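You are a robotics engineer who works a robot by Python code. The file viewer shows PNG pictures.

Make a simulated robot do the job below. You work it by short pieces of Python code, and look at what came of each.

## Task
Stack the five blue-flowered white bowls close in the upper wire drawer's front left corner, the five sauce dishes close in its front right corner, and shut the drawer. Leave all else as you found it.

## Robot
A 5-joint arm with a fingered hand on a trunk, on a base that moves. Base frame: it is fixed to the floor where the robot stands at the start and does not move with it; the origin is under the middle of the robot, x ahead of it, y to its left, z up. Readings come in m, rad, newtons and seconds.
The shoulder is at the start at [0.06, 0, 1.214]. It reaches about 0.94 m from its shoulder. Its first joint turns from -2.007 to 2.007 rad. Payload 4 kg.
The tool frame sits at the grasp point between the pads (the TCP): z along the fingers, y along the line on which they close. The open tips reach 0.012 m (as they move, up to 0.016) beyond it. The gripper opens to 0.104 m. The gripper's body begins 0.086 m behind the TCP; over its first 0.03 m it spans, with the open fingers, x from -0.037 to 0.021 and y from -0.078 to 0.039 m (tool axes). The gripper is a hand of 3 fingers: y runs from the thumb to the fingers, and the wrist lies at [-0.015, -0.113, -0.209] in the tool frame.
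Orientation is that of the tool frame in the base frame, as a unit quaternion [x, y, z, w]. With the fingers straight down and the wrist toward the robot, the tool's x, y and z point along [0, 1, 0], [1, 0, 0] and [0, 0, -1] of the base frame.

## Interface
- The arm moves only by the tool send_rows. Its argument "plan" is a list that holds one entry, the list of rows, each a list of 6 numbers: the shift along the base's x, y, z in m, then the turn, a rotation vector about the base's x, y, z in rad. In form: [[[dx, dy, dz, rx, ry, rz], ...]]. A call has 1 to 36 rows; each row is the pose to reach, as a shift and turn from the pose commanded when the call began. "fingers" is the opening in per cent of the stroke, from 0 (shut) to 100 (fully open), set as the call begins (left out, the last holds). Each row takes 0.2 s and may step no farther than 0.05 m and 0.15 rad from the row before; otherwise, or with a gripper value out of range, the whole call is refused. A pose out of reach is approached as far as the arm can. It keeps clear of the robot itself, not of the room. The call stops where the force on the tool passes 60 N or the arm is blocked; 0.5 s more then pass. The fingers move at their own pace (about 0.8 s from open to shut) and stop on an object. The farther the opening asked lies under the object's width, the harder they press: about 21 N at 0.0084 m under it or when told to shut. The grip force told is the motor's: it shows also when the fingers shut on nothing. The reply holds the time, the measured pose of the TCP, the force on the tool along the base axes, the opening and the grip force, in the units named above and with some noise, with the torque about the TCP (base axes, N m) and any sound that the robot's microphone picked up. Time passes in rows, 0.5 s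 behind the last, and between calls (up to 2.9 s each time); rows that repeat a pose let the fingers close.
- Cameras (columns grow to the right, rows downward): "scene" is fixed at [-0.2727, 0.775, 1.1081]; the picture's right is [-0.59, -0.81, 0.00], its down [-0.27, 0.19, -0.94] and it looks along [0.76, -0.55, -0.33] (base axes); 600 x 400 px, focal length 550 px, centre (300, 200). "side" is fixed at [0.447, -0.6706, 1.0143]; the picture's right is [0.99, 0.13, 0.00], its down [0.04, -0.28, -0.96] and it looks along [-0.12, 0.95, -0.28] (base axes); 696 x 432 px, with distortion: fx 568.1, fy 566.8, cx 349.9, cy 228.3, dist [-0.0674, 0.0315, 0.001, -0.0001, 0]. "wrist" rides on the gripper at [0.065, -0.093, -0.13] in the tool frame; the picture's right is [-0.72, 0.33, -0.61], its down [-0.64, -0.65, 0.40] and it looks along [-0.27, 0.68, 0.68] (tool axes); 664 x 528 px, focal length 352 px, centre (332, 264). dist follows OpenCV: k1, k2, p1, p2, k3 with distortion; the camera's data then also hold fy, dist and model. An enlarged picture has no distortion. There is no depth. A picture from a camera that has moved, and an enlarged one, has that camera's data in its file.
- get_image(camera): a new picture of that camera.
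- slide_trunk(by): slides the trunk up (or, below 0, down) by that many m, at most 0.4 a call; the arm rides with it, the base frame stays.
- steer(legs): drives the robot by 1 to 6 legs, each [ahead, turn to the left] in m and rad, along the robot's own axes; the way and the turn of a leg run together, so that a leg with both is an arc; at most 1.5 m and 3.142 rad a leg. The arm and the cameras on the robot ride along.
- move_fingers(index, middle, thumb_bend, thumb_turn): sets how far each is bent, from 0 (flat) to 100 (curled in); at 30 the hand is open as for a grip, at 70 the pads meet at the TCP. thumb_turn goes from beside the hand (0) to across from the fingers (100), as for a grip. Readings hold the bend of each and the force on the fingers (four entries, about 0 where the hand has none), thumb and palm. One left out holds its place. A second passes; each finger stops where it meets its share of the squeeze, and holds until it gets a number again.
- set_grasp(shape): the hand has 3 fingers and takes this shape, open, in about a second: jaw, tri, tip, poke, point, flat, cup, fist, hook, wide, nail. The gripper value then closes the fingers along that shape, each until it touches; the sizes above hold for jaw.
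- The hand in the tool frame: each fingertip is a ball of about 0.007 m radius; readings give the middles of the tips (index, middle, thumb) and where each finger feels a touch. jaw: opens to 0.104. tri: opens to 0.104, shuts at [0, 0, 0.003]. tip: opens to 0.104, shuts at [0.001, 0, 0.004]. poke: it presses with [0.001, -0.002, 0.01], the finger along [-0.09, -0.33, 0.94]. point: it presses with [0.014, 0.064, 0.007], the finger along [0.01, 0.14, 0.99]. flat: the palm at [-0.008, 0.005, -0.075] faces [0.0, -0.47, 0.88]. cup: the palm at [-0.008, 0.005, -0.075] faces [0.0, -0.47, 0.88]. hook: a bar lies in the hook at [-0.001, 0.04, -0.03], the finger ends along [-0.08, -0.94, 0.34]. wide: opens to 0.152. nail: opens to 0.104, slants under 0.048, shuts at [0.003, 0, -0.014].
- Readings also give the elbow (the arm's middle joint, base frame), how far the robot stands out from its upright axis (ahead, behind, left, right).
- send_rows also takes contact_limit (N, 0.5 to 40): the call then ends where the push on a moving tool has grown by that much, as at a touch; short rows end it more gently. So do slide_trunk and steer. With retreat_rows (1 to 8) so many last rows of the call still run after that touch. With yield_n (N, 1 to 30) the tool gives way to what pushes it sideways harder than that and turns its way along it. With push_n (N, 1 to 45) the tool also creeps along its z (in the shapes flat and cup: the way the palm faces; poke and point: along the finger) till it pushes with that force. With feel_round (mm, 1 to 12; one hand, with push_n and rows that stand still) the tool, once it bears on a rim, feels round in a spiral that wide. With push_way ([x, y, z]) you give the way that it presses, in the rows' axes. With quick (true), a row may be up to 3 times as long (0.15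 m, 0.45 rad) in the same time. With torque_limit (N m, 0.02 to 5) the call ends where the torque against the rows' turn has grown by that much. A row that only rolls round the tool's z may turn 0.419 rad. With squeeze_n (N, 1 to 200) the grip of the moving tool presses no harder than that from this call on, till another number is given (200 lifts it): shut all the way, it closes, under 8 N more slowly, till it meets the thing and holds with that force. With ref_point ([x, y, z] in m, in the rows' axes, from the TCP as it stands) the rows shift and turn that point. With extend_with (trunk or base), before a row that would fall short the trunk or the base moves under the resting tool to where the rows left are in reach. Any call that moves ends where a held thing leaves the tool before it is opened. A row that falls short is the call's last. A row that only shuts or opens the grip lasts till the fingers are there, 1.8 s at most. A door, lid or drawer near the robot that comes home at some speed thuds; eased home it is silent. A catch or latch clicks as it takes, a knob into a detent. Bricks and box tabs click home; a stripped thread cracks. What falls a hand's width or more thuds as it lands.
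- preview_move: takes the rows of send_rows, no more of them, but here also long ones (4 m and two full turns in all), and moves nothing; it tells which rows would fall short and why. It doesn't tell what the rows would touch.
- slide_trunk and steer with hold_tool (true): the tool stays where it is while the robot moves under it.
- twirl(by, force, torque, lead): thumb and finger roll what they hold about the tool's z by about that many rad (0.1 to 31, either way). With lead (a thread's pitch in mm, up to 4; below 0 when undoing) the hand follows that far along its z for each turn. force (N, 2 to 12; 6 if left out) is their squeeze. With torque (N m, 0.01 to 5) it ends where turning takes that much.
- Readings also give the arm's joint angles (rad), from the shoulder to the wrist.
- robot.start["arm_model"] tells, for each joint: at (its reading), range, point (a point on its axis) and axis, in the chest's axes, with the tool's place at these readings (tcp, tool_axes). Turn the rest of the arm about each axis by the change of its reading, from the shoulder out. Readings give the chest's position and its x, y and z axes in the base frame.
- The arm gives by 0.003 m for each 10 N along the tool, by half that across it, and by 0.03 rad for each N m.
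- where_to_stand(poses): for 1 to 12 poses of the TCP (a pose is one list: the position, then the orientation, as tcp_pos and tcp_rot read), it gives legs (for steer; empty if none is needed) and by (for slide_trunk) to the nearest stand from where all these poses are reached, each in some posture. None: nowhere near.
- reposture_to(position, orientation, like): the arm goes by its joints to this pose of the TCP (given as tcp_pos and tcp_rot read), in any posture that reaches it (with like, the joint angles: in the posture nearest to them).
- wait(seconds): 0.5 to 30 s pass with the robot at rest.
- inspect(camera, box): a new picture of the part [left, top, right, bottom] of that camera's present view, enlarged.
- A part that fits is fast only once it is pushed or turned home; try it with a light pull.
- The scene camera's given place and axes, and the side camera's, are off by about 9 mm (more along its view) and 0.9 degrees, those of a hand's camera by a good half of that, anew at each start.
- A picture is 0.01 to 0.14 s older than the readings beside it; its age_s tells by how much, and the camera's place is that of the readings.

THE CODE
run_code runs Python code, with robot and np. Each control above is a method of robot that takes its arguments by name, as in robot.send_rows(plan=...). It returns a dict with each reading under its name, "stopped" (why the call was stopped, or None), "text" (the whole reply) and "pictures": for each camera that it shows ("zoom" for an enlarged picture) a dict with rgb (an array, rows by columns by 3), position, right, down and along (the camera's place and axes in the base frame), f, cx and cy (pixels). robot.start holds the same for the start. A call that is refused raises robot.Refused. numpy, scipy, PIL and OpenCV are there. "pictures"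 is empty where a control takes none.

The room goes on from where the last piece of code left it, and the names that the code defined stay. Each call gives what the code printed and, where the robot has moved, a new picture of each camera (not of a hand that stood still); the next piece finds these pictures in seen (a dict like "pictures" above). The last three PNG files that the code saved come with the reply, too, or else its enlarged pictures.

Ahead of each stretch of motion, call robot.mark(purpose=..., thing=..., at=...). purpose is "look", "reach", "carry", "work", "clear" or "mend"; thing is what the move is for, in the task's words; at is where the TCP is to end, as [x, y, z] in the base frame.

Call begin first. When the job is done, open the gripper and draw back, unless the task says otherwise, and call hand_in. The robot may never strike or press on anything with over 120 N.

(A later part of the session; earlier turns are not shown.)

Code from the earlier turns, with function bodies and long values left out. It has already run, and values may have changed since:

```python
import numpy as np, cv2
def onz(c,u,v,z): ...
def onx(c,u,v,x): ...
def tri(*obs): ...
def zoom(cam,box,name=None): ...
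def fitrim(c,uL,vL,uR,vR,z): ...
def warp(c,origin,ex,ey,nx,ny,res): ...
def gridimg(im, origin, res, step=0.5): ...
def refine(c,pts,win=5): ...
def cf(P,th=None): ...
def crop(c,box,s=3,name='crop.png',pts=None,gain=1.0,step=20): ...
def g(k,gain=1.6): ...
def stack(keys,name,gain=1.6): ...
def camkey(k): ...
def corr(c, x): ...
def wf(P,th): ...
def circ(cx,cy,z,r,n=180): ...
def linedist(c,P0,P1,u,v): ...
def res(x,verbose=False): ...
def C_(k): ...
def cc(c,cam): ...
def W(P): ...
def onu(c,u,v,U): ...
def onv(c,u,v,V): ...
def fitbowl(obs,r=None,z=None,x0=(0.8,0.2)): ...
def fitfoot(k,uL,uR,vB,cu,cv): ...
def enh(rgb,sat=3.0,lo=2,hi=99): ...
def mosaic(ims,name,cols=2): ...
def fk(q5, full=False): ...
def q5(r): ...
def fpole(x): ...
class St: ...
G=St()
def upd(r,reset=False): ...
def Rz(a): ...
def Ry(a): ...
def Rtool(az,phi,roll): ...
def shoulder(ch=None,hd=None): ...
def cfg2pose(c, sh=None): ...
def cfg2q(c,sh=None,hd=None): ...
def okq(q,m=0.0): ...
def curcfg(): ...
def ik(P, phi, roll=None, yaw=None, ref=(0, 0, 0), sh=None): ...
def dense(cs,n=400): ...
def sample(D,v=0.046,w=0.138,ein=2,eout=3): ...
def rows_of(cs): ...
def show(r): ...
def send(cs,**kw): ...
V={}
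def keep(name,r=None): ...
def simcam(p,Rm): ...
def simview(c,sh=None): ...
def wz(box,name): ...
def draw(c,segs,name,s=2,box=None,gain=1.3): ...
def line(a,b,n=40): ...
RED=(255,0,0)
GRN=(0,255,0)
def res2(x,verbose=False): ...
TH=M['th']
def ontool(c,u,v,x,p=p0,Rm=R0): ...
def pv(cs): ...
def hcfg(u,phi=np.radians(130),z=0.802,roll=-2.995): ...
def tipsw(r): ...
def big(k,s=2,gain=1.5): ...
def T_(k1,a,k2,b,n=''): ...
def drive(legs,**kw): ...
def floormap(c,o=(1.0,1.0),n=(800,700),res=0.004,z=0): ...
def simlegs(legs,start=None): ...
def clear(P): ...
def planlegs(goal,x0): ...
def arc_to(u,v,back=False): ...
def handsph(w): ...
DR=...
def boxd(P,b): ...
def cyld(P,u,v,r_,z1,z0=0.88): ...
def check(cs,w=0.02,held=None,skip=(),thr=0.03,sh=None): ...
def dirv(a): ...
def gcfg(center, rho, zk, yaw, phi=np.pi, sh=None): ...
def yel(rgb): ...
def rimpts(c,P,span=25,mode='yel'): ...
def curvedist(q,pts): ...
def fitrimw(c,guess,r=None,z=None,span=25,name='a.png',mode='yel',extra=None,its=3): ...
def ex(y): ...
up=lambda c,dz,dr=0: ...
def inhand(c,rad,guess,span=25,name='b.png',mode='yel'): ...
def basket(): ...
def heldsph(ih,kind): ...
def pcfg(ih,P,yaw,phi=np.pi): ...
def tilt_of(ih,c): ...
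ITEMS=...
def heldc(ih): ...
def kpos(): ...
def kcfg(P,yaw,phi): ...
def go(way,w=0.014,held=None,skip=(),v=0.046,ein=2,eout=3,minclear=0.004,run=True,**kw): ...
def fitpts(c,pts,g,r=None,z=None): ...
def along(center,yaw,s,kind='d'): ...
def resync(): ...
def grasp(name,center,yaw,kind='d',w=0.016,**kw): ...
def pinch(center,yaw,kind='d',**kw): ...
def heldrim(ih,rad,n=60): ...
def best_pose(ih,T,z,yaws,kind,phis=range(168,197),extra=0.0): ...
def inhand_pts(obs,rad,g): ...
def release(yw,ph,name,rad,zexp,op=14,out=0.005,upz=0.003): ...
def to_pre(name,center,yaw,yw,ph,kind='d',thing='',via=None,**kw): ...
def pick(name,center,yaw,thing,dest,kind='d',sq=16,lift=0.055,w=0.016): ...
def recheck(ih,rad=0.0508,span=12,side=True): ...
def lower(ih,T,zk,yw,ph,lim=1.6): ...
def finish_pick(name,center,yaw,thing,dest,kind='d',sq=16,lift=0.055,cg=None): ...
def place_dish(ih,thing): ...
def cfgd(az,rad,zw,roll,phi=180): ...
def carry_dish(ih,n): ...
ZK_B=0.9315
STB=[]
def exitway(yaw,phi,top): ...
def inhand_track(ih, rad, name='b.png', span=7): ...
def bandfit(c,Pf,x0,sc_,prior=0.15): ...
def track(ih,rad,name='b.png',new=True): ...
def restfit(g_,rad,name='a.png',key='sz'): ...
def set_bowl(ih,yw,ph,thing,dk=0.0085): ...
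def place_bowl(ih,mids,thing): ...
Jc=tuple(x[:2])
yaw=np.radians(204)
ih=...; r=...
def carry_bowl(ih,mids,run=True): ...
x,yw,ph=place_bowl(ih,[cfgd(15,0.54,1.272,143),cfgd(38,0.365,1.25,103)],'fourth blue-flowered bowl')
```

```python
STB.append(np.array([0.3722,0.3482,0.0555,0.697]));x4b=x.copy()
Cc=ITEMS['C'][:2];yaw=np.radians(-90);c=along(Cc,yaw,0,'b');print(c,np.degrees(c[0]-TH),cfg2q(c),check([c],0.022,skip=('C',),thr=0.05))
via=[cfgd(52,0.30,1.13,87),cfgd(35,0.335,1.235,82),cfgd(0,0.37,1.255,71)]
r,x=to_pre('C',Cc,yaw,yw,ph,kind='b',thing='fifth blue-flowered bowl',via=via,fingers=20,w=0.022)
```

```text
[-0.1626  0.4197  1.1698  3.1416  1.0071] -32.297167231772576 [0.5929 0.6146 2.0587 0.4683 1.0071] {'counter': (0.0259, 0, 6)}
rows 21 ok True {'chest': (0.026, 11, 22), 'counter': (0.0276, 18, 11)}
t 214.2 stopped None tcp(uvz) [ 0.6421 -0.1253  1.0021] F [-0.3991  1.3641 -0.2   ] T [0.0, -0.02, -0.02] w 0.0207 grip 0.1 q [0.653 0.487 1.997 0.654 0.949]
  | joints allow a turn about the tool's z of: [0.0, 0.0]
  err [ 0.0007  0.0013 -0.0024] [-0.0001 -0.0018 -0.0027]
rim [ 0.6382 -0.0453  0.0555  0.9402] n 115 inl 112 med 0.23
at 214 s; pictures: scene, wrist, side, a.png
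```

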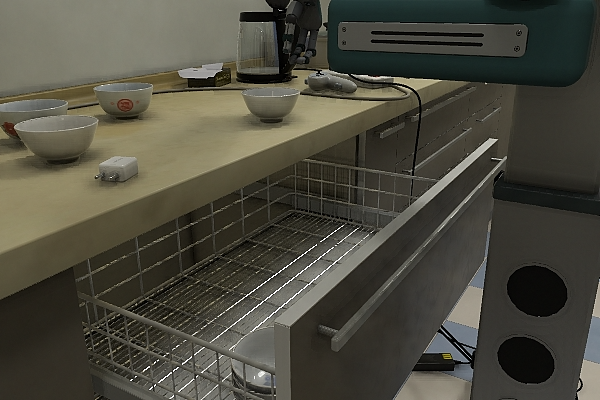

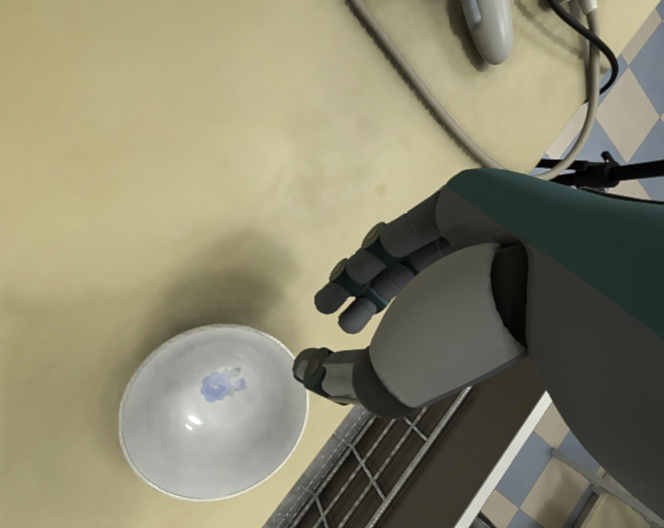

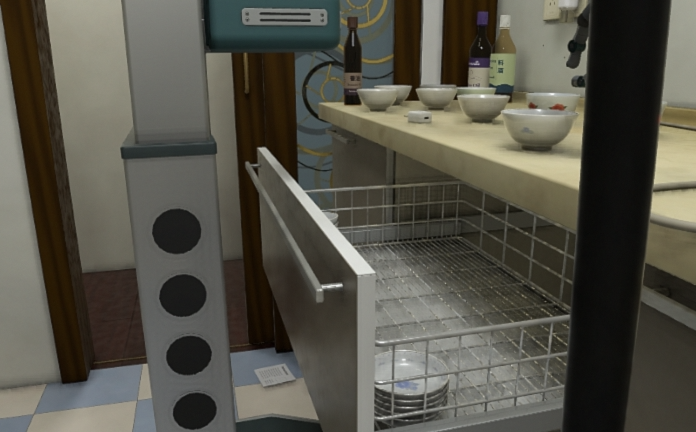

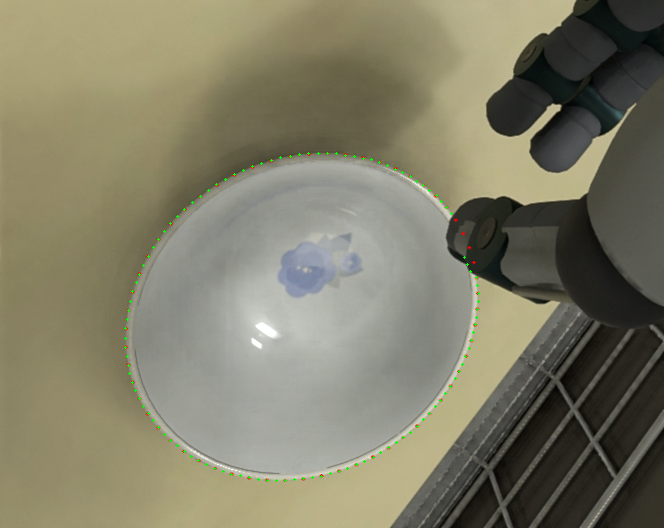

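```python
Cc=(0.6385,-0.0442);ITEMS['C']=(*Cc,0.056,0.943)
r=grasp('C',Cc,yaw,'b',w=0.022)
if max(r['finger forces'])<1.5 and abs(kpos()[2]-ZK_B)<0.003:
    r,ih=finish_pick('C',Cc,yaw,'fifth blue-flowered bowl',[0.414,0.317,0.71],kind='b',sq=19,lift=0.045)
```

```text
{'counter': (0.0259, 55, 6)}
t 215.7 stopped None tcp(uvz) [ 0.6401 -0.0973  0.9364] F [ 0.3572 -0.6946  0.    ] T [0.01, 0.0, 0.02] w 0.0207 grip 0.0 q [0.604 0.613 2.058 0.469 0.998]
  | joints allow a turn about the tool's z of: [0.0, 0.0]
  err [ 0.0009 -0.0006  0.0019] [ 0.0002  0.0002 -0.0017]
K [ 0.6391 -0.0951  0.9334] tips [[0.6456, -0.1081, 0.9226], [0.628, -0.1089, 0.9224], [0.6408, -0.0803, 0.9449]] [0.1, 0.0, 0.0, 0.0, 0.1, 0.0]
t 217.5 stopped None tcp(uvz) [ 0.64   -0.0971  0.9359] F [ 1.1158  0.0699 -0.1   ] T [-0.04, -0.01, 0.02] w 0.0 grip 19.0 q [0.604 0.613 2.059 0.466 0.998]
  | mean force: [0.07, -0.22, -0.01]
  | touch: [[0.0058, -0.002, 0.0048], [-0.0111, 0.0001, 0.0056], [-0.0019, -0.0042, 0.0012]]
  | joints allow a turn about the tool's z of: [0.0, 0.0]
  err [ 0.0007 -0.0004  0.0014] [-0.0019 -0.0022 -0.0025]
[10.2, 7.7, 0.0, 0.1, 18.6, 0.0] [[0.0058, 0.0017, 0.0044], [-0.0116, 0.0038, 0.005], [-0.0011, -0.008, 0.0027]]
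t 218.9 stopped None tcp(uvz) [ 0.632  -0.0917  0.9822] F [-0.2622 -0.106  -2.    ] T [-0.06, -0.03, 0.02] w 0.0 grip 18.7 q [0.604 0.482 2.098 0.562 0.991]
  | touch: [[0.0014, -0.0015, 0.0049], [-0.0102, -0.0019, 0.0062], [-0.0023, -0.0043, 0.0023]]
  | joints allow a turn about the tool's z of: [0.0, 0.0]
  err [ 0.001  -0.0003  0.0027] [ 0.0003 -0.0005  0.0064]
[13.6, 6.2, 0.0, 0.0, 18.6, 0.0] [[0.0031, 0.0035, 0.0033], [-0.0104, 0.0027, 0.0028], [-0.0011, -0.008, 0.0027]]
in hand: centre [-0.0524 -0.0041  0.0073] tilt x,y deg [-4.5035 -1.0055] n 69 inl 65 med 0.28
at 219 s; pictures: scene, wrist, side, b.png
```

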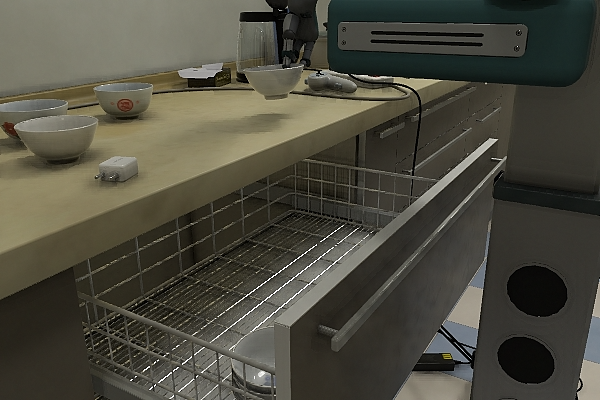

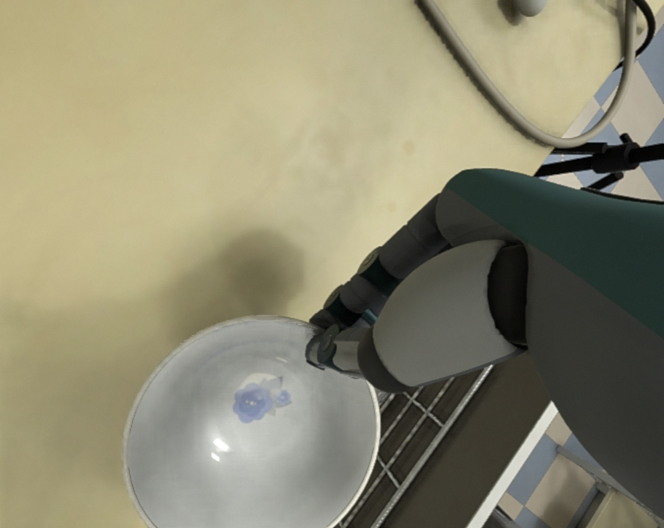

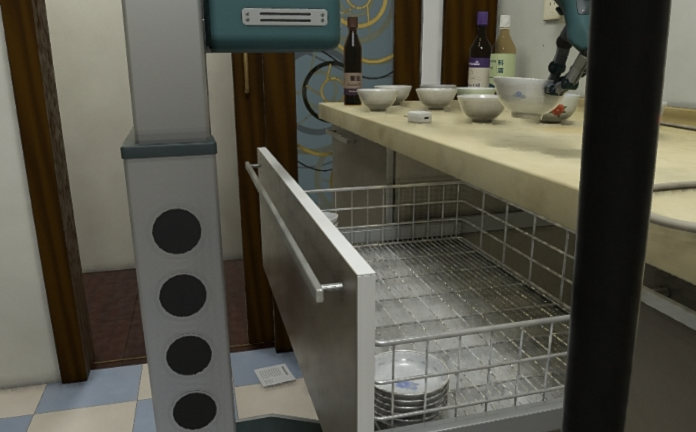

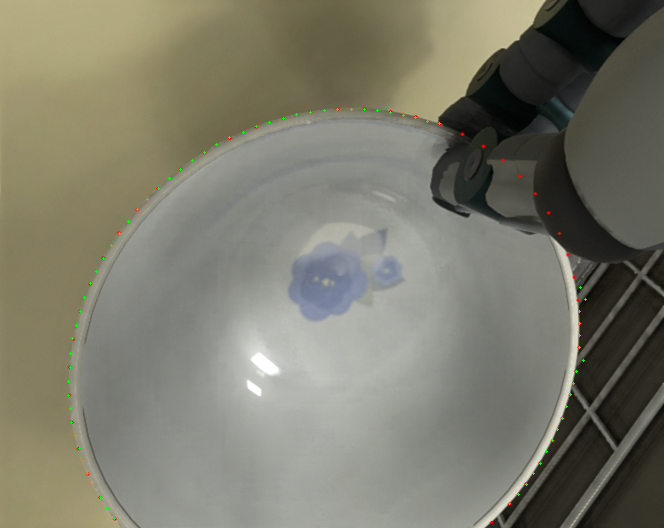

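```python
yw,ph=np.radians(-36),np.radians(179.5)
way=[curcfg(),cfgd(-8,0.36,1.235,70),cfgd(34,0.325,1.225,82),pcfg(ih,[0.404,0.366,0.925],yw,np.pi),pcfg(ih,[0.383,0.345,0.80],yw,ph)]
resync();r=go(way,0.0,heldsph(ih,'b'),v=0.042,ein=3,minclear=0.007)
if r:
    ih2,s=track(ih,0.0555);p=zoom('scene',[150,220,350,400],'sct');draw(C_('sct'),[(heldrim(ih2,0.0555),RED)],'c.png',1.2,gain=1.6)
```

```text
rows 19 ok True {'counter': (0.02, 92, 11)}
t 223.0 stopped None tcp(uvz) [0.4271 0.3165 0.7942] F [-0.9847 -0.0169 -2.    ] T [-0.02, -0.1, 0.01] w 0.0 grip 18.9 q [-0.789  0.937  2.419 -0.22   1.45 ]
  | touch: [[0.002, -0.0006, 0.005], [-0.0104, -0.001, 0.0058], [-0.0005, -0.0043, 0.0017]]
  | joints allow a turn about the tool's z of: [0.349, 0.0]
  err [-0.0026 -0.0017 -0.0016] [-0.0037  0.0015 -0.0045]
in hand [-0.0544 -0.0014  0.0078] [-7.6225 -1.7526] score 18.7 at [0.3801 0.348  0.799 ] tilt 7.5 [13.5, 5.5, 0.1, 0.0, 18.2, 0.0] [[0.0031, 0.0035, 0.0033], [-0.0104, 0.0027, 0.0028], [-0.0009, -0.0076, 0.0032]]
at 223 s; pictures: scene, wrist, side, b.png, c.png
```

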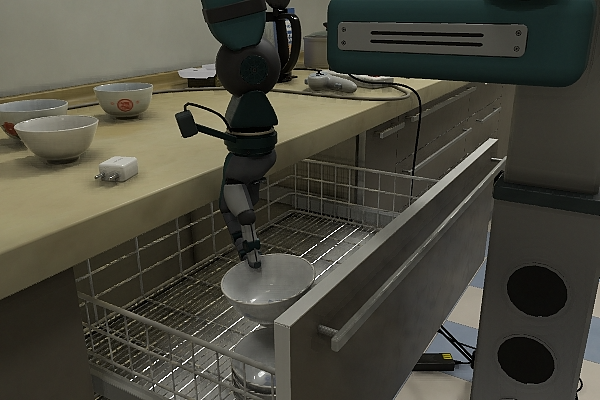

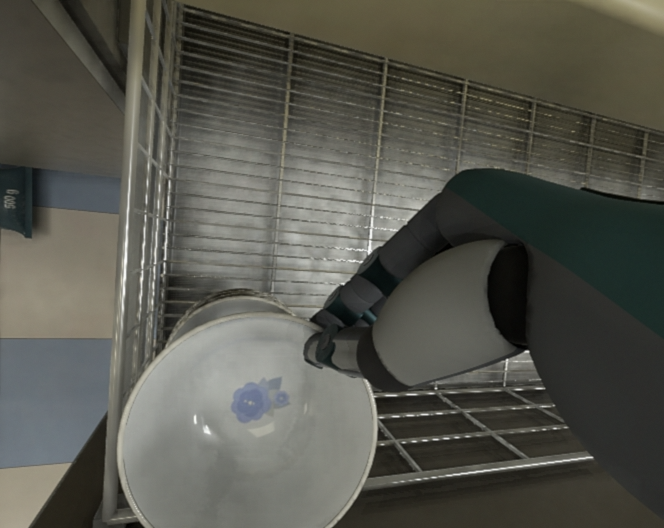

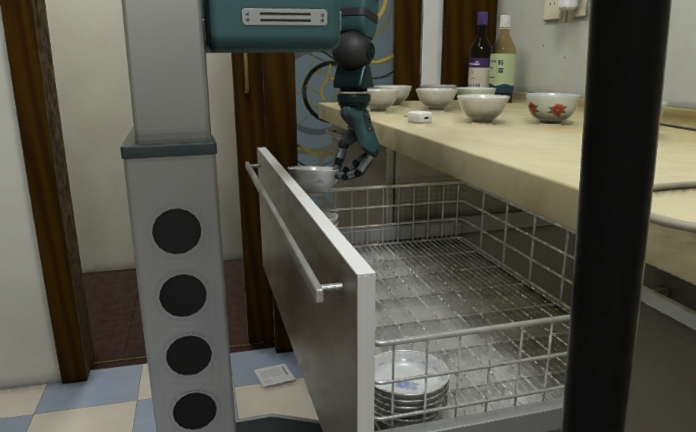

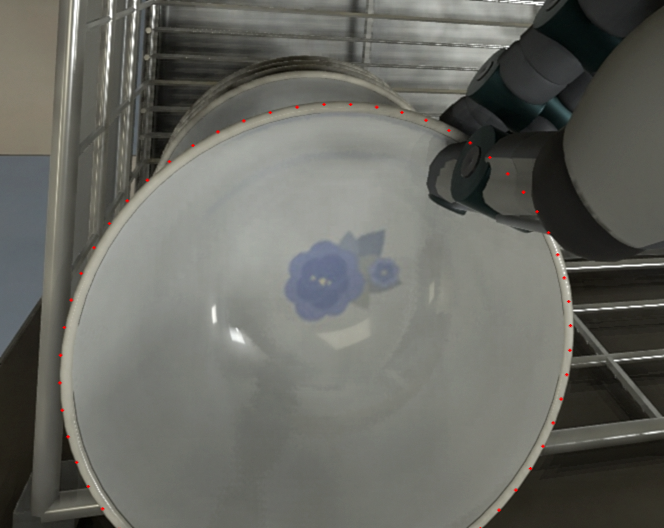

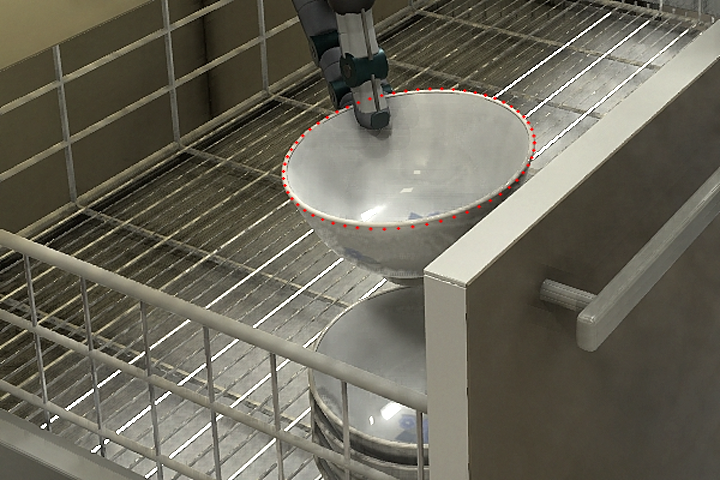

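```python
ih=ih2;T=STB[-1][:2];zs=STB[-1][3]
for y_ in (-36,-28,-20,-12):
    for p_ in (173,175,177):
        cs_=[pcfg(ih,[*T,z],np.radians(y_),np.radians(p_)) for z in (zs+0.046,zs+0.016)]
        print(y_,p_,tilt_of(ih,cs_[1])[0].round(1),[bool(okq(cfg2q(c),0.01)) for c in cs_],check(cs_,0.02,None,thr=0.04))
```

```text
-36 173 2.5 [True, True] {'chest': (0.0186, 0, 25)}
-36 175 3.5 [True, True] {'chest': (0.0239, 0, 25)}
-36 177 5.1 [True, True] {'chest': (0.0293, 0, 25)}
-28 173 3.5 [True, True] {'chest': (0.0269, 0, 25)}
-28 175 4.0 [True, True] {'chest': (0.0325, 0, 25)}
-28 177 5.3 [True, True] {'chest': (0.0382, 0, 25)}
-20 173 4.4 [True, True] {'counter': (0.0391, 0, 19), 'chest': (0.0348, 0, 25)}
-20 175 4.6 [True, True] {'counter': (0.0369, 0, 19)}
-20 177 5.6 [True, True] {'counter': (0.0347, 0, 19)}
-12 173 5.3 [True, True] {'counter': (0.0343, 0, 19)}
-12 175 5.2 [True, True] {'counter': (0.032, 0, 19)}
-12 177 5.9 [True, True] {'counter': (0.0299, 0, 19)}
at 223 s; pictures: none, as the robot has not moved
```

```python
yw,ph=np.radians(-36),np.radians(174)
way=[curcfg(),pcfg(ih,[0.376,0.348,0.768],yw,np.radians(177.5)),pcfg(ih,[*T,zs+0.04],yw,ph)]
resync();r=go(way,0.0,heldsph(ih,'b'),v=0.025,ein=1,eout=2,minclear=0.007)
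if r:
    ih2,s=track(ih,0.0555)
    if s>13 and tilt_of(ih2,curcfg())[0]<6: x=set_bowl(ih2,yw,ph,'fifth blue-flowered bowl',dk=0.009)
```

```text
rows 4 ok True {'counter': (0.0297, 0, 11), 'chest': (0.0217, 99, 121), 'panel': (0.0234, 99, 39), 'left': (0.0125, 99, 33), 'front': (0.0082, 99, 39)}
t 224.3 stopped None tcp(uvz) [0.4225 0.3169 0.7327] F [-0.0029  0.7616 -1.5   ] T [0.01, -0.09, 0.01] w 0.0 grip 18.4 q [-0.805  1.18   2.349 -0.494  1.461]
  | touch: [[0.0031, -0.0002, 0.0054], [-0.0109, -0.0016, 0.0042], [-0.0018, -0.003, 0.0021]]
  | joints allow a turn about the tool's z of: [0.349, 0.0]
  err [ 0.0026  0.0008 -0.0004] [-0.0007 -0.0016 -0.0002]
in hand [-0.0525 -0.0034  0.01  ] [-9.1995  0.0022] score 18.8 at [0.3751 0.3451 0.7385] tilt 3.2 [13.8, 6.4, 0.0, 0.0, 19.4, 0.0] [[0.003, 0.0043, 0.0039], [-0.0122, 0.0031, 0.0034], [-0.0017, -0.0069, 0.0028]]
t 225.8 stopped None tcp(uvz) [0.4209 0.3194 0.7096] F [ 0.4603 -0.1952 -1.7   ] T [-0.05, -0.07, 0.01] w 0.0 grip 18.7 q [-0.817  1.255  2.285 -0.504  1.477]
  | touch: [[0.0065, -0.0009, 0.0063], [-0.0127, 0.0002, 0.0057], [-0.0001, -0.003, 0.003]]
  | joints allow a turn about the tool's z of: [0.349, 0.0]
  err [ 0.0015 -0.0001  0.0007] [-0.     -0.0014 -0.0018]
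K [0.4187 0.3202 0.7065] held [0.3736 0.3476 0.7155] [10.5, 7.5, 0.0, 0.0, 18.4, 0.0]
t 226.7 stopped None tcp(uvz) [0.4237 0.3189 0.7102] F [-0.3374 -1.0518 -0.1   ] T [-0.02, 0.01, 0.0] w 0.0146 grip 0.0 q [-0.806  1.25   2.29  -0.504  1.464]
  | joints allow a turn about the tool's z of: [0.349, 0.0]
  err [-0.0011  0.0015 -0.0024] [0.0016 0.0005 0.001 ]
[0.1, 0.1, 0.0, 0.0, 0.1, 0.0] [0.4215 0.3196 0.7071]
rests at [0.3732 0.3476 0.7105] [-1.5733 -3.4731] score 18.5
at 227 s; pictures: scene, wrist, side, b.png, a.png, c.png
```

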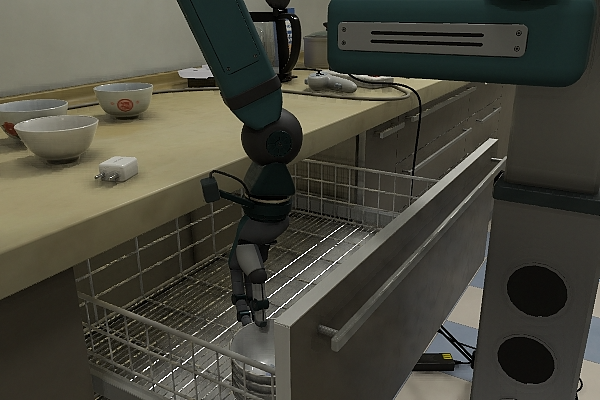

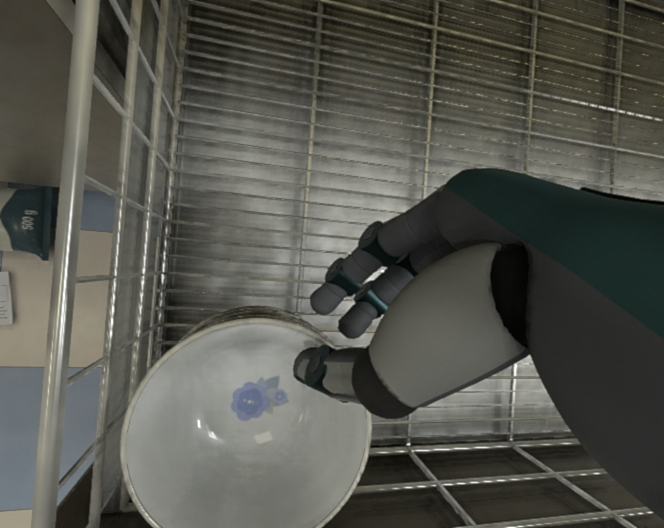

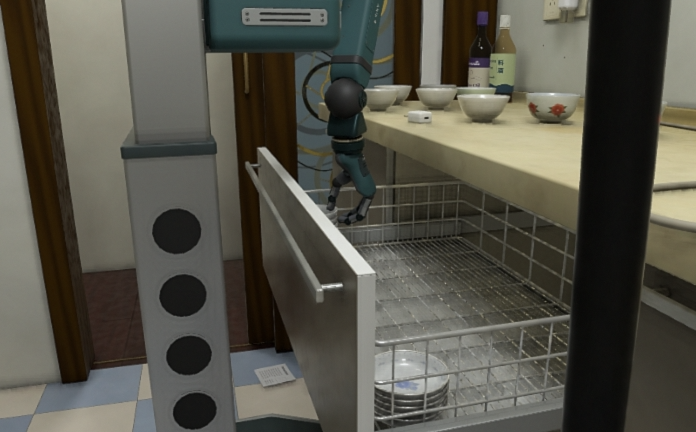

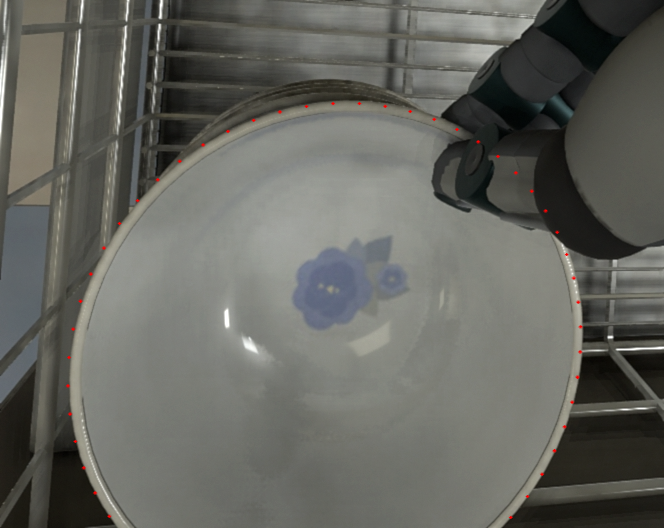

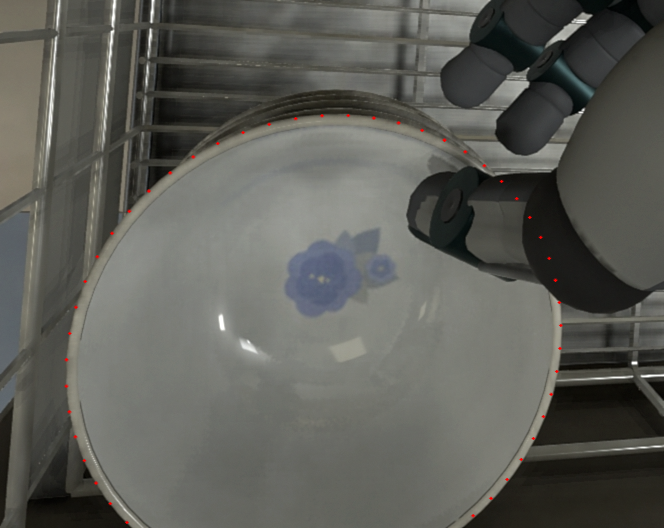

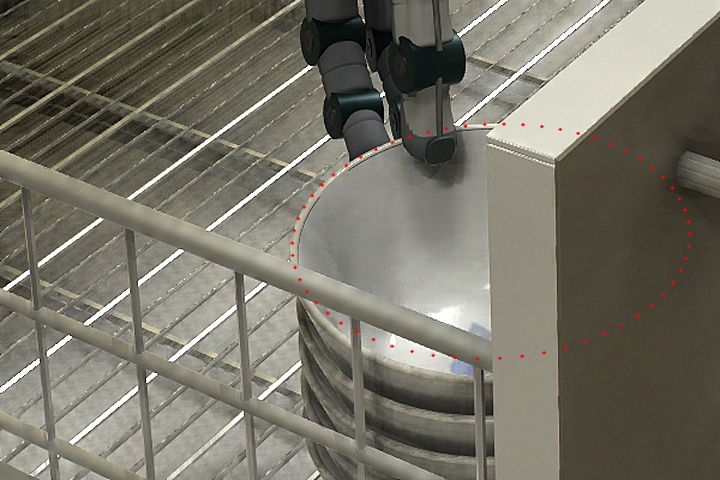

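```python
STB.append(np.array([0.373,0.3478,0.0555,0.7105]));k=kpos();o=dirv(yw)
ctop=cfgd(48,0.30,1.165,100)
robot.mark(purpose='clear',thing='stack of blue-flowered bowls',at=[float(a) for a in cfg2pose(ctop)[0]])
way=[curcfg(),kcfg(k+0.011*o+[0,0,0.026],yw,np.radians(176)),kcfg(k+0.012*o+[0,0.006,0.11],yw-0.05,np.pi),ctop]
resync();r=go(way,0.018,skip=('floor',))
if r:
    keep('fin',r);p=wz([120,230,420,470],'finz')
    p=zoom('scene',[190,300,320,400],'sct');p=zoom('side',[350,325,490,432],'sdq');mosaic([g('sct',1.6),g('sdq',1.2)],'a.png')
    draw(cc(V['finz'],'wrist'),[(W(circ(0.373,0.3478,0.7105,0.0555,60)),GRN)],'b.png',1.5)
```

```text
rows 8 ok True {'chest': (0.0281, 0, 25), 'counter': (0.0205, 62, 11)}
t 228.8 stopped None tcp(uvz) [0.4606 0.3552 0.9316] F [1.205  0.7925 0.7   ] T [-0.02, -0.01, 0.03] w 0.0171 grip 0.1 q [-0.808  0.447  2.463  0.232  1.744]
  | joints allow a turn about the tool's z of: [0.0, -0.175]
  err [-0.0009 -0.0012  0.0019] [-0.0013  0.0007  0.0022]
at 229 s; pictures: scene, wrist, side, a.png, b.png
```

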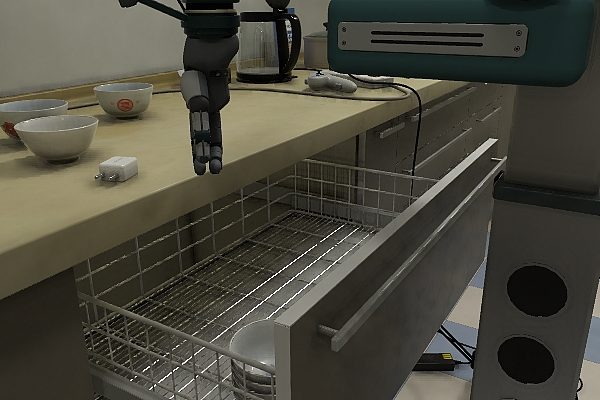

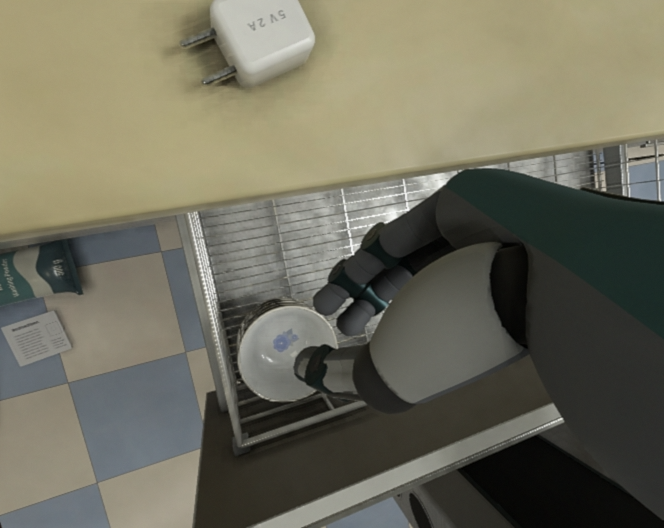

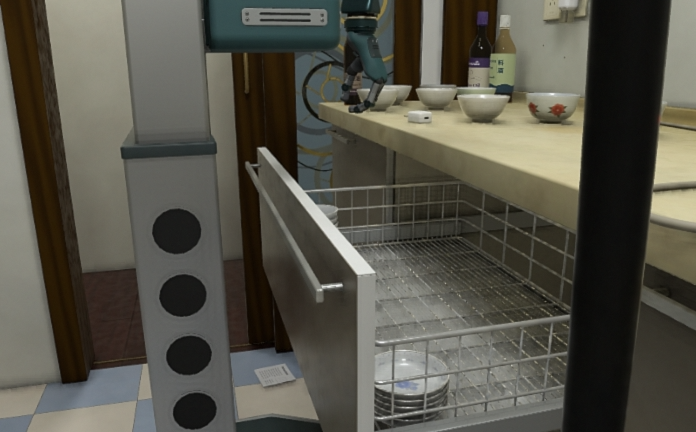

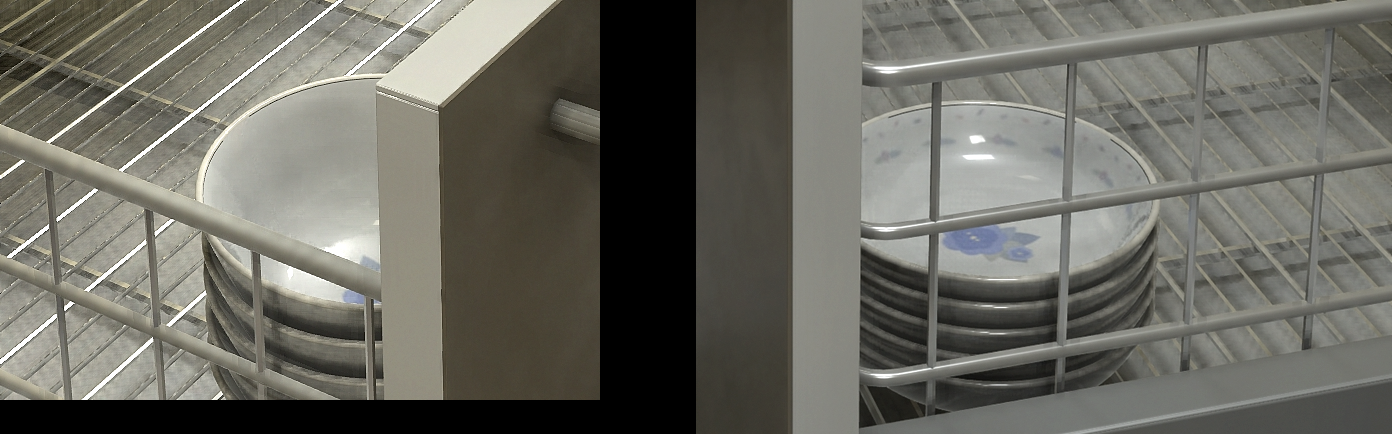

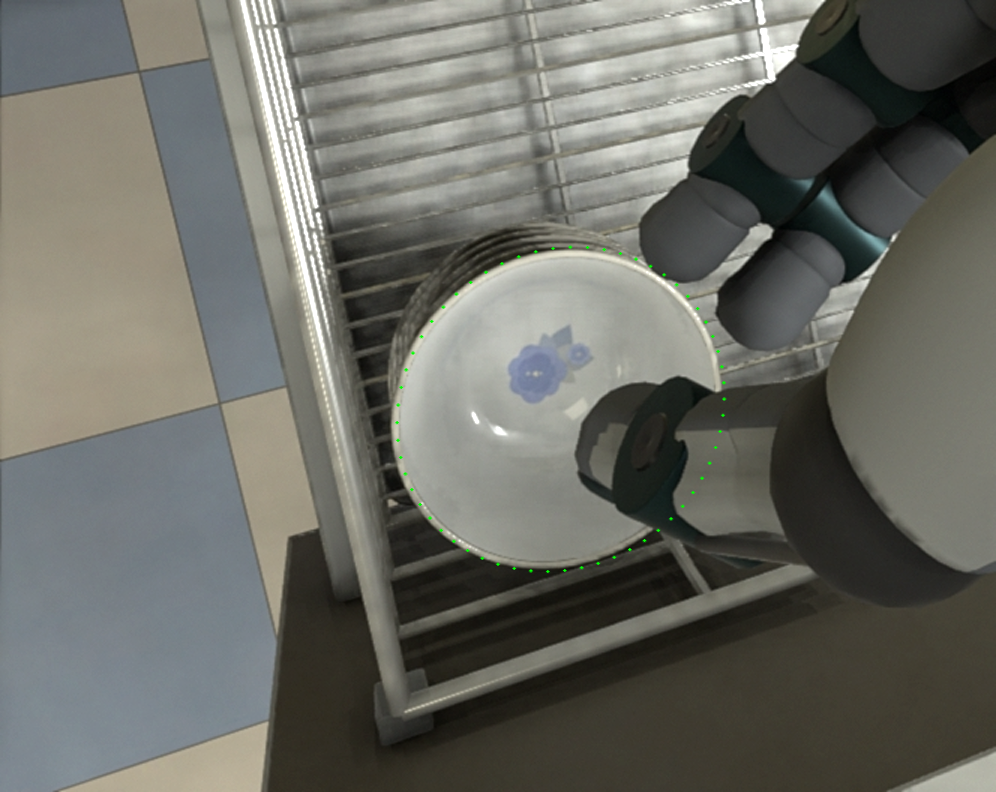

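```python
robot.mark(purpose='reach',thing='front of the upper wire drawer',at=[float(a) for a in W([0.262,0.10,0.745])])
r=drive([[-0.33,-(G.hd-TH)]])
del DR['chest']
PHP=np.radians(124);ROP=2.85
def pushcfg(u,z=0.742):
    c=np.array([TH,0.3,0.9,PHP,ROP]);p=cf(cfg2pose(c)[0]);c[1]+=u-p[0];c[2]+=z-p[2];return c
for u in (0.235,0.265,0.56): c=pushcfg(u);print(c,cfg2q(c),cf(cfg2pose(c)[0]))
print(cf(cfg2pose(c)[1].T))
way=[curcfg(),cfgd(44,0.265,1.04,120,166),cfgd(28,0.17,0.91,145,143),pushcfg(0.24)]
cs=go(way,0.0,run=False,eout=2)
print(np.array([cf(cfg2pose(c)[0]) for c in cs]))
```

```text
t 231.4 stopped None tcp(uvz) [0.1403 0.3427 0.9317] F [-0.2121  0.5244 -0.4   ] T [-0.01, 0.0, -0.02] w 0.0171 grip 0.0 q [-0.806  0.449  2.463  0.229  1.74 ]
base [-0.1161  0.0897  1.2128] hd 0.2170795652996787 [0.332, 0.286, 0.326, 0.326]
[0.4011 0.0746 0.8419 2.1642 2.85  ] [ 0.0038  1.8015  2.2117 -1.849   2.85  ] [0.235  0.0857 0.742 ]
[0.4011 0.1046 0.8419 2.1642 2.85  ] [ 0.0038  1.738   2.1876 -1.7614  2.85  ] [0.265  0.0857 0.742 ]
[0.4011 0.3996 0.8419 2.1642 2.85  ] [ 0.0038  1.5172  1.5643 -0.9173  2.85  ] [0.56   0.0857 0.742 ]
[[ 0.1608 -0.9578  0.2383]
 [ 0.0713 -0.2295 -0.9707]
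 [ 0.9844  0.173   0.0314]]
rows 17 ok True {'handle': (0.0199, 64, 5), 'panel': (0.0082, 81, 6)}
[[0.1449 0.3461 0.9154]
 [0.1544 0.3502 0.8854]
 [0.1664 0.3522 0.8525]
 [0.1782 0.3514 0.8248]
 [0.1899 0.3469 0.8027]
 [0.2018 0.3366 0.7853]
 [0.2132 0.3219 0.7713]
 [0.2237 0.304  0.7602]
 [0.2329 0.2836 0.7516]
 [0.2407 0.2614 0.7455]
 [0.247  0.2374 0.7415]
 [0.2516 0.2111 0.7386]
 [0.2539 0.1828 0.737 ]
 [0.2533 0.1532 0.7367]
 [0.2494 0.1226 0.7381]
 [0.2437 0.098  0.7404]
 [0.24   0.0857 0.742 ]]
at 231 s; pictures: scene, wrist, side
```

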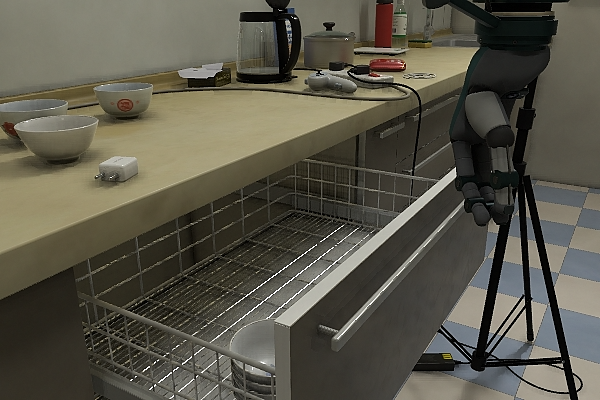

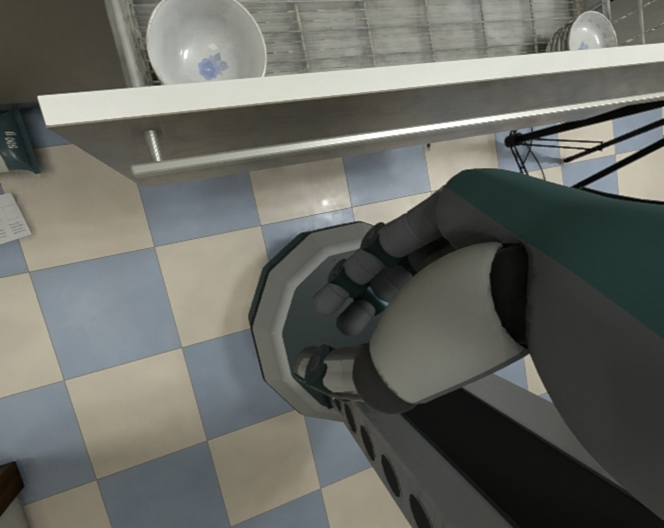

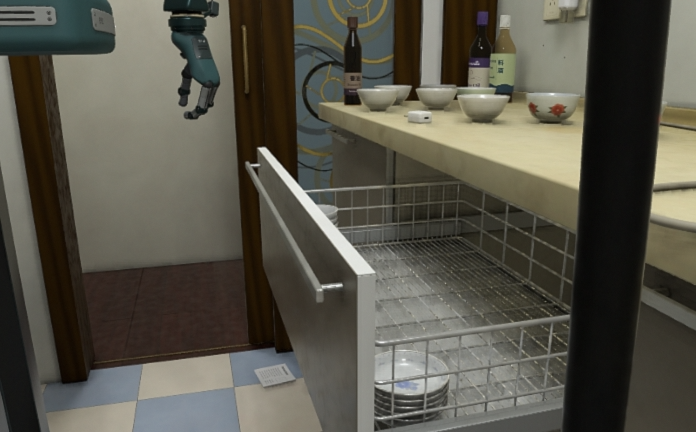

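```python
way=[curcfg(),cfgd(44,0.262,1.04,120,166),cfgd(28,0.145,0.905,145,142),pushcfg(0.252)]
cs=go(way,0.0,run=False,eout=3,minclear=0.009)
if cs is not None:
    print(np.array([cf(cfg2pose(c)[0]) for c in cs])[:,0]);t=robot.preview_move(plan=[rows_of(cs)])['text'];print(t)
    if t.startswith('every'):
        r=send(cs,fingers=0);print(cf(tipsw(r)),r['finger forces'])
        if r['stopped'] is None and max(abs(np.array(r['force'])))<3:
            resync();robot.mark(purpose='work',thing='upper wire drawer: push it shut',at=[float(a) for a in cfg2pose(pushcfg(0.562))[0]])
            steps=np.array([5,5,5,7,10,14,17,20,21,21,21,21,21,20,18,16,13,10,8,6,4.])*1e-3;steps*=0.28/steps.sum()
            r=send([pushcfg(0.252+s) for s in np.cumsum(steps)]);print(cf(tipsw(r)),r['finger forces'])
```

```text
rows 18 ok True {'panel': (0.0116, 99, 6), 'handle': (0.0274, 99, 1)}
[0.1448 0.1537 0.1646 0.1752 0.1849 0.1931 0.2    0.2061 0.2118 0.218  0.2261 0.2339 0.2404 0.2456 0.2493 0.2513 0.2519 0.252 ]
every row is in reach
fingertips at the last pose, as now bent (base frame): [[0.207, 0.171, 0.728], [0.198, 0.185, 0.724], [0.198, 0.182, 0.758]]
t 235.4 stopped None tcp(uvz) [0.252  0.0838 0.742 ] F [ 0.2482  0.3292 -0.2   ] T [0.01, -0.01, 0.01] w 0.0 grip 19.1 q [ 0.003  1.766  2.192 -1.796  2.85 ]
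  | joints allow a turn about the tool's z of: [0.0, 0.0]
  err [ 0.0007 -0.0018  0.    ] [-0.0007 -0.0001  0.0008]
[[0.2562 0.0766 0.7432]
 [0.2532 0.0945 0.7384]
 [0.2528 0.0855 0.7434]] [0.0, 0.0, 0.0, 0.1, 0.1, 0.0]
t 240.1 stopped None tcp(uvz) [0.5298 0.0846 0.7416] F [-1.6851  1.1491 -0.6   ] T [0.04, 0.01, -0.01] w 0.0 grip 19.3 q [ 0.003  1.51   1.656 -1.002  2.852]
  | joints allow a turn about the tool's z of: [0.0, 0.0]
  err [-0.0017 -0.0017 -0.0004] [ 0.004   0.0021 -0.0003]
[[0.5343 0.0768 0.7443]
 [0.5309 0.0953 0.7381]
 [0.5305 0.0863 0.743 ]] [0.0, 0.0, 0.1, 0.0, 0.1, 0.0]
at 240 s; pictures: scene, wrist, side
```

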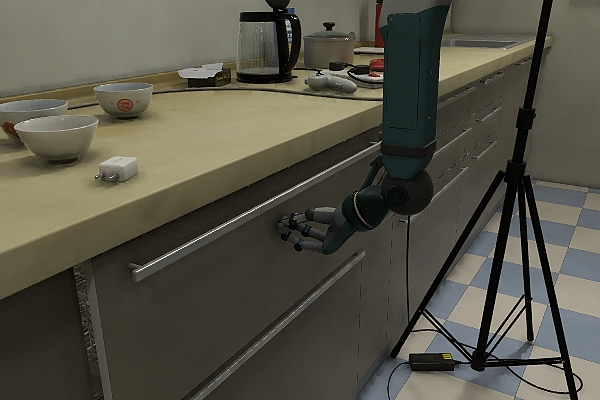

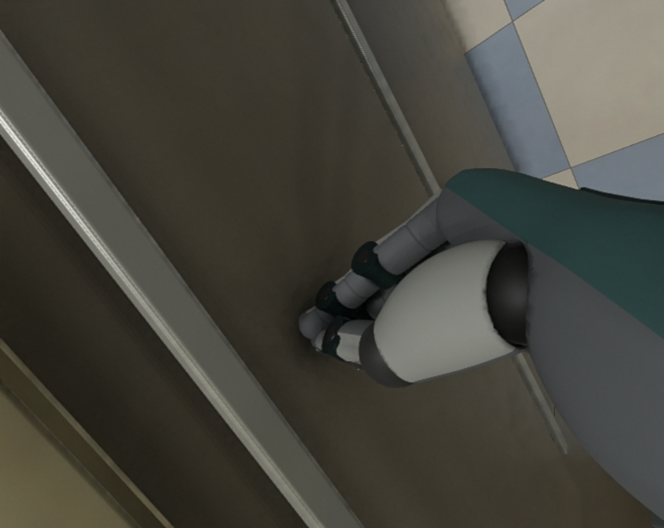

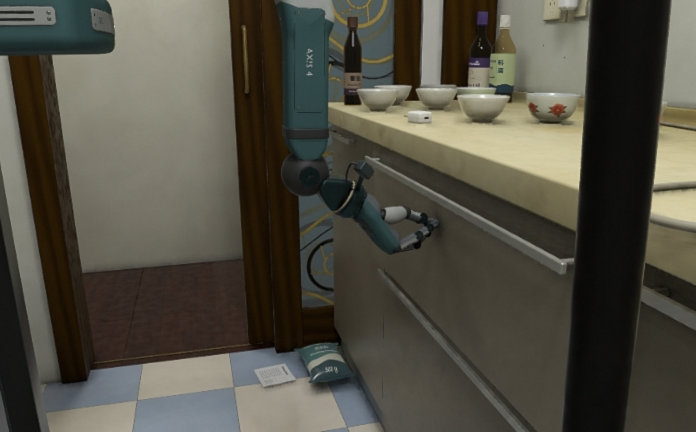

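```python
print(curcfg())
for u in (0.530,0.538,0.546,0.553,0.559,0.563,0.567,0.40):
    c=pushcfg(u); p=cfg2pose(c); print(u, np.round(c,3), np.round(cf(p[0]),4))
```

```text
[0.4015 0.37   0.8416 2.164  2.852 ]
0.53 [0.401 0.37  0.842 2.164 2.85 ] [0.53   0.0855 0.742 ]
0.538 [0.401 0.378 0.842 2.164 2.85 ] [0.538  0.0855 0.742 ]
0.546 [0.401 0.386 0.842 2.164 2.85 ] [0.546  0.0855 0.742 ]
0.553 [0.401 0.393 0.842 2.164 2.85 ] [0.553  0.0855 0.742 ]
0.559 [0.401 0.399 0.842 2.164 2.85 ] [0.559  0.0855 0.742 ]
0.563 [0.401 0.403 0.842 2.164 2.85 ] [0.563  0.0855 0.742 ]
0.567 [0.401 0.407 0.842 2.164 2.85 ] [0.567  0.0855 0.742 ]
0.4 [0.401 0.24  0.842 2.164 2.85 ] [0.4    0.0855 0.742 ]
at 240 s; pictures: none, as the robot has not moved
```

```python
resync()
r=send([pushcfg(u) for u in (0.538,0.546,0.553,0.559,0.563,0.567,0.570)],contact_limit=10)
print(r['text'])
print(cf(G.p), [np.round(cf(t),4) for t in tipsw(r)])
```

```text
t 242.4 stopped stopped in row 7: the force on the tool changed by as much as was asked; the commanded pose now lies on the row's line, as far along as the tool got tcp(uvz) [0.5647 0.0875 0.7396] F [-3.7129 -0.8152  0.1   ] T [0.0, 0.0, -0.03] w 0.0 grip 19.5 q [ 0.     1.527  1.539 -0.902  2.854]
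  | joints allow a turn about the tool's z of: [0.0, 0.0]
  | heard: click
  | stopped in row 7: the force on the tool changed by as much as was asked; the commanded pose now lies on the row's line, as far along as the tool got
  err [-0.0057 -0.0002 -0.0024] [0.002  0.0018 0.0015]
clock: 242.4
tcp_pos: [0.4857, 0.301, 0.7396]
tcp_rot: [0.647, -0.257, 0.415, -0.586]
force: [-3.1, -2.2, 0.1]
torque: [0.0, 0.0, -0.03]
width: 0.0
grip_force: 19.5
shape: jaw
bend: [72.0, 71.0, 75.0, 100.0]
finger forces: [0.1, 0.0, 0.0, 0.0, 0.0, 0.0]
fingertips: [[0.0086, -0.0035, 0.0018], [-0.0109, 0.0011, 0.0029], [-0.001, 0.0024, 0.0003]]
joint angles: [0.0, 1.527, 0.0, 1.539, 0.0, -0.902, 2.854]
elbow: [0.2273, 0.1931, 1.1914]
joints allow a turn about the tool's z of: [0.0, 0.0]
trunk travel left (down, up): [-0.727, 0.263]
robot x, y, heading: [-0.1413, 0.0349, 0.404]
stands out: [0.694, 0.286, 0.326, 0.326]
chest position: [-0.1424, 0.037, 1.2128]
chest axes: [[0.9192, 0.3939, 0.0002], [-0.3939, 0.9192, -0.0001], [-0.0002, 0.0, 1.0]]
heard: click
stopped in row 7: the force on the tool changed by as much as was asked; the commanded pose now lies on the row's line, as far along as the tool got
[0.5647 0.0875 0.7396] [array([0.5676, 0.0804, 0.7451]), array([0.5658, 0.0982, 0.7361]), array([0.565, 0.088, 0.737])]
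at 243 s; pictures: scene, wrist, side
```

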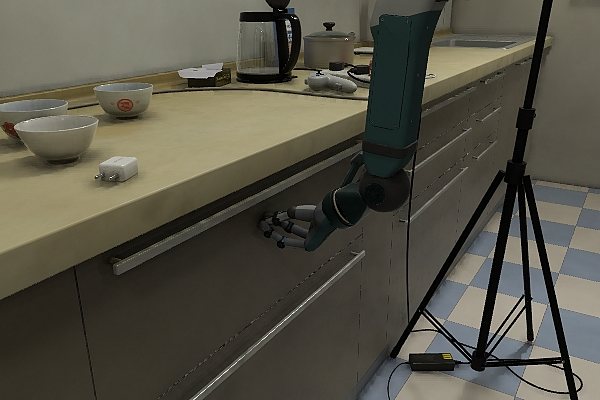

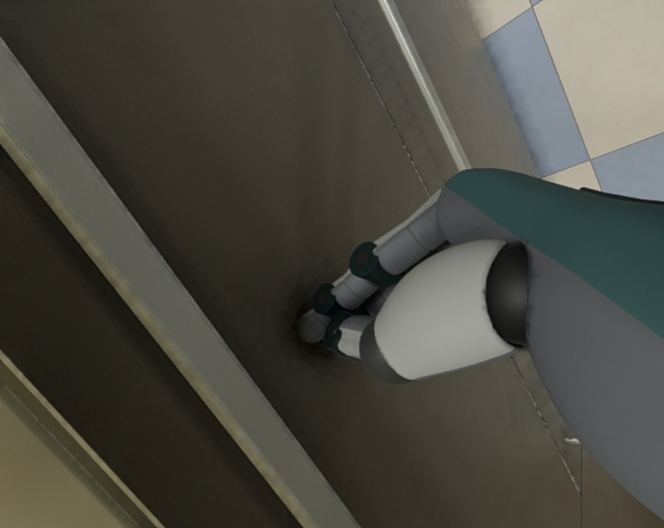

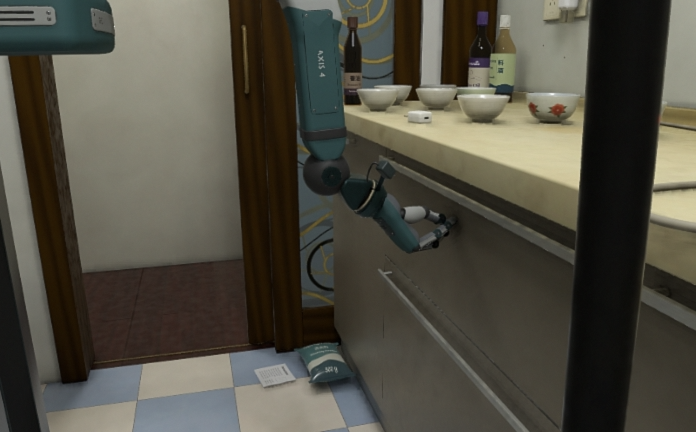

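```python
zoom('scene',[90,235,190,300],'scF'); zoom('side',[360,135,470,205],'sdF')
mosaic([g('sc8',1.6),g('scF',1.6),g('sd7',1.6),g('sdF',1.6)],'a.png')
```

```text
at 243 s; pictures: a.png
```

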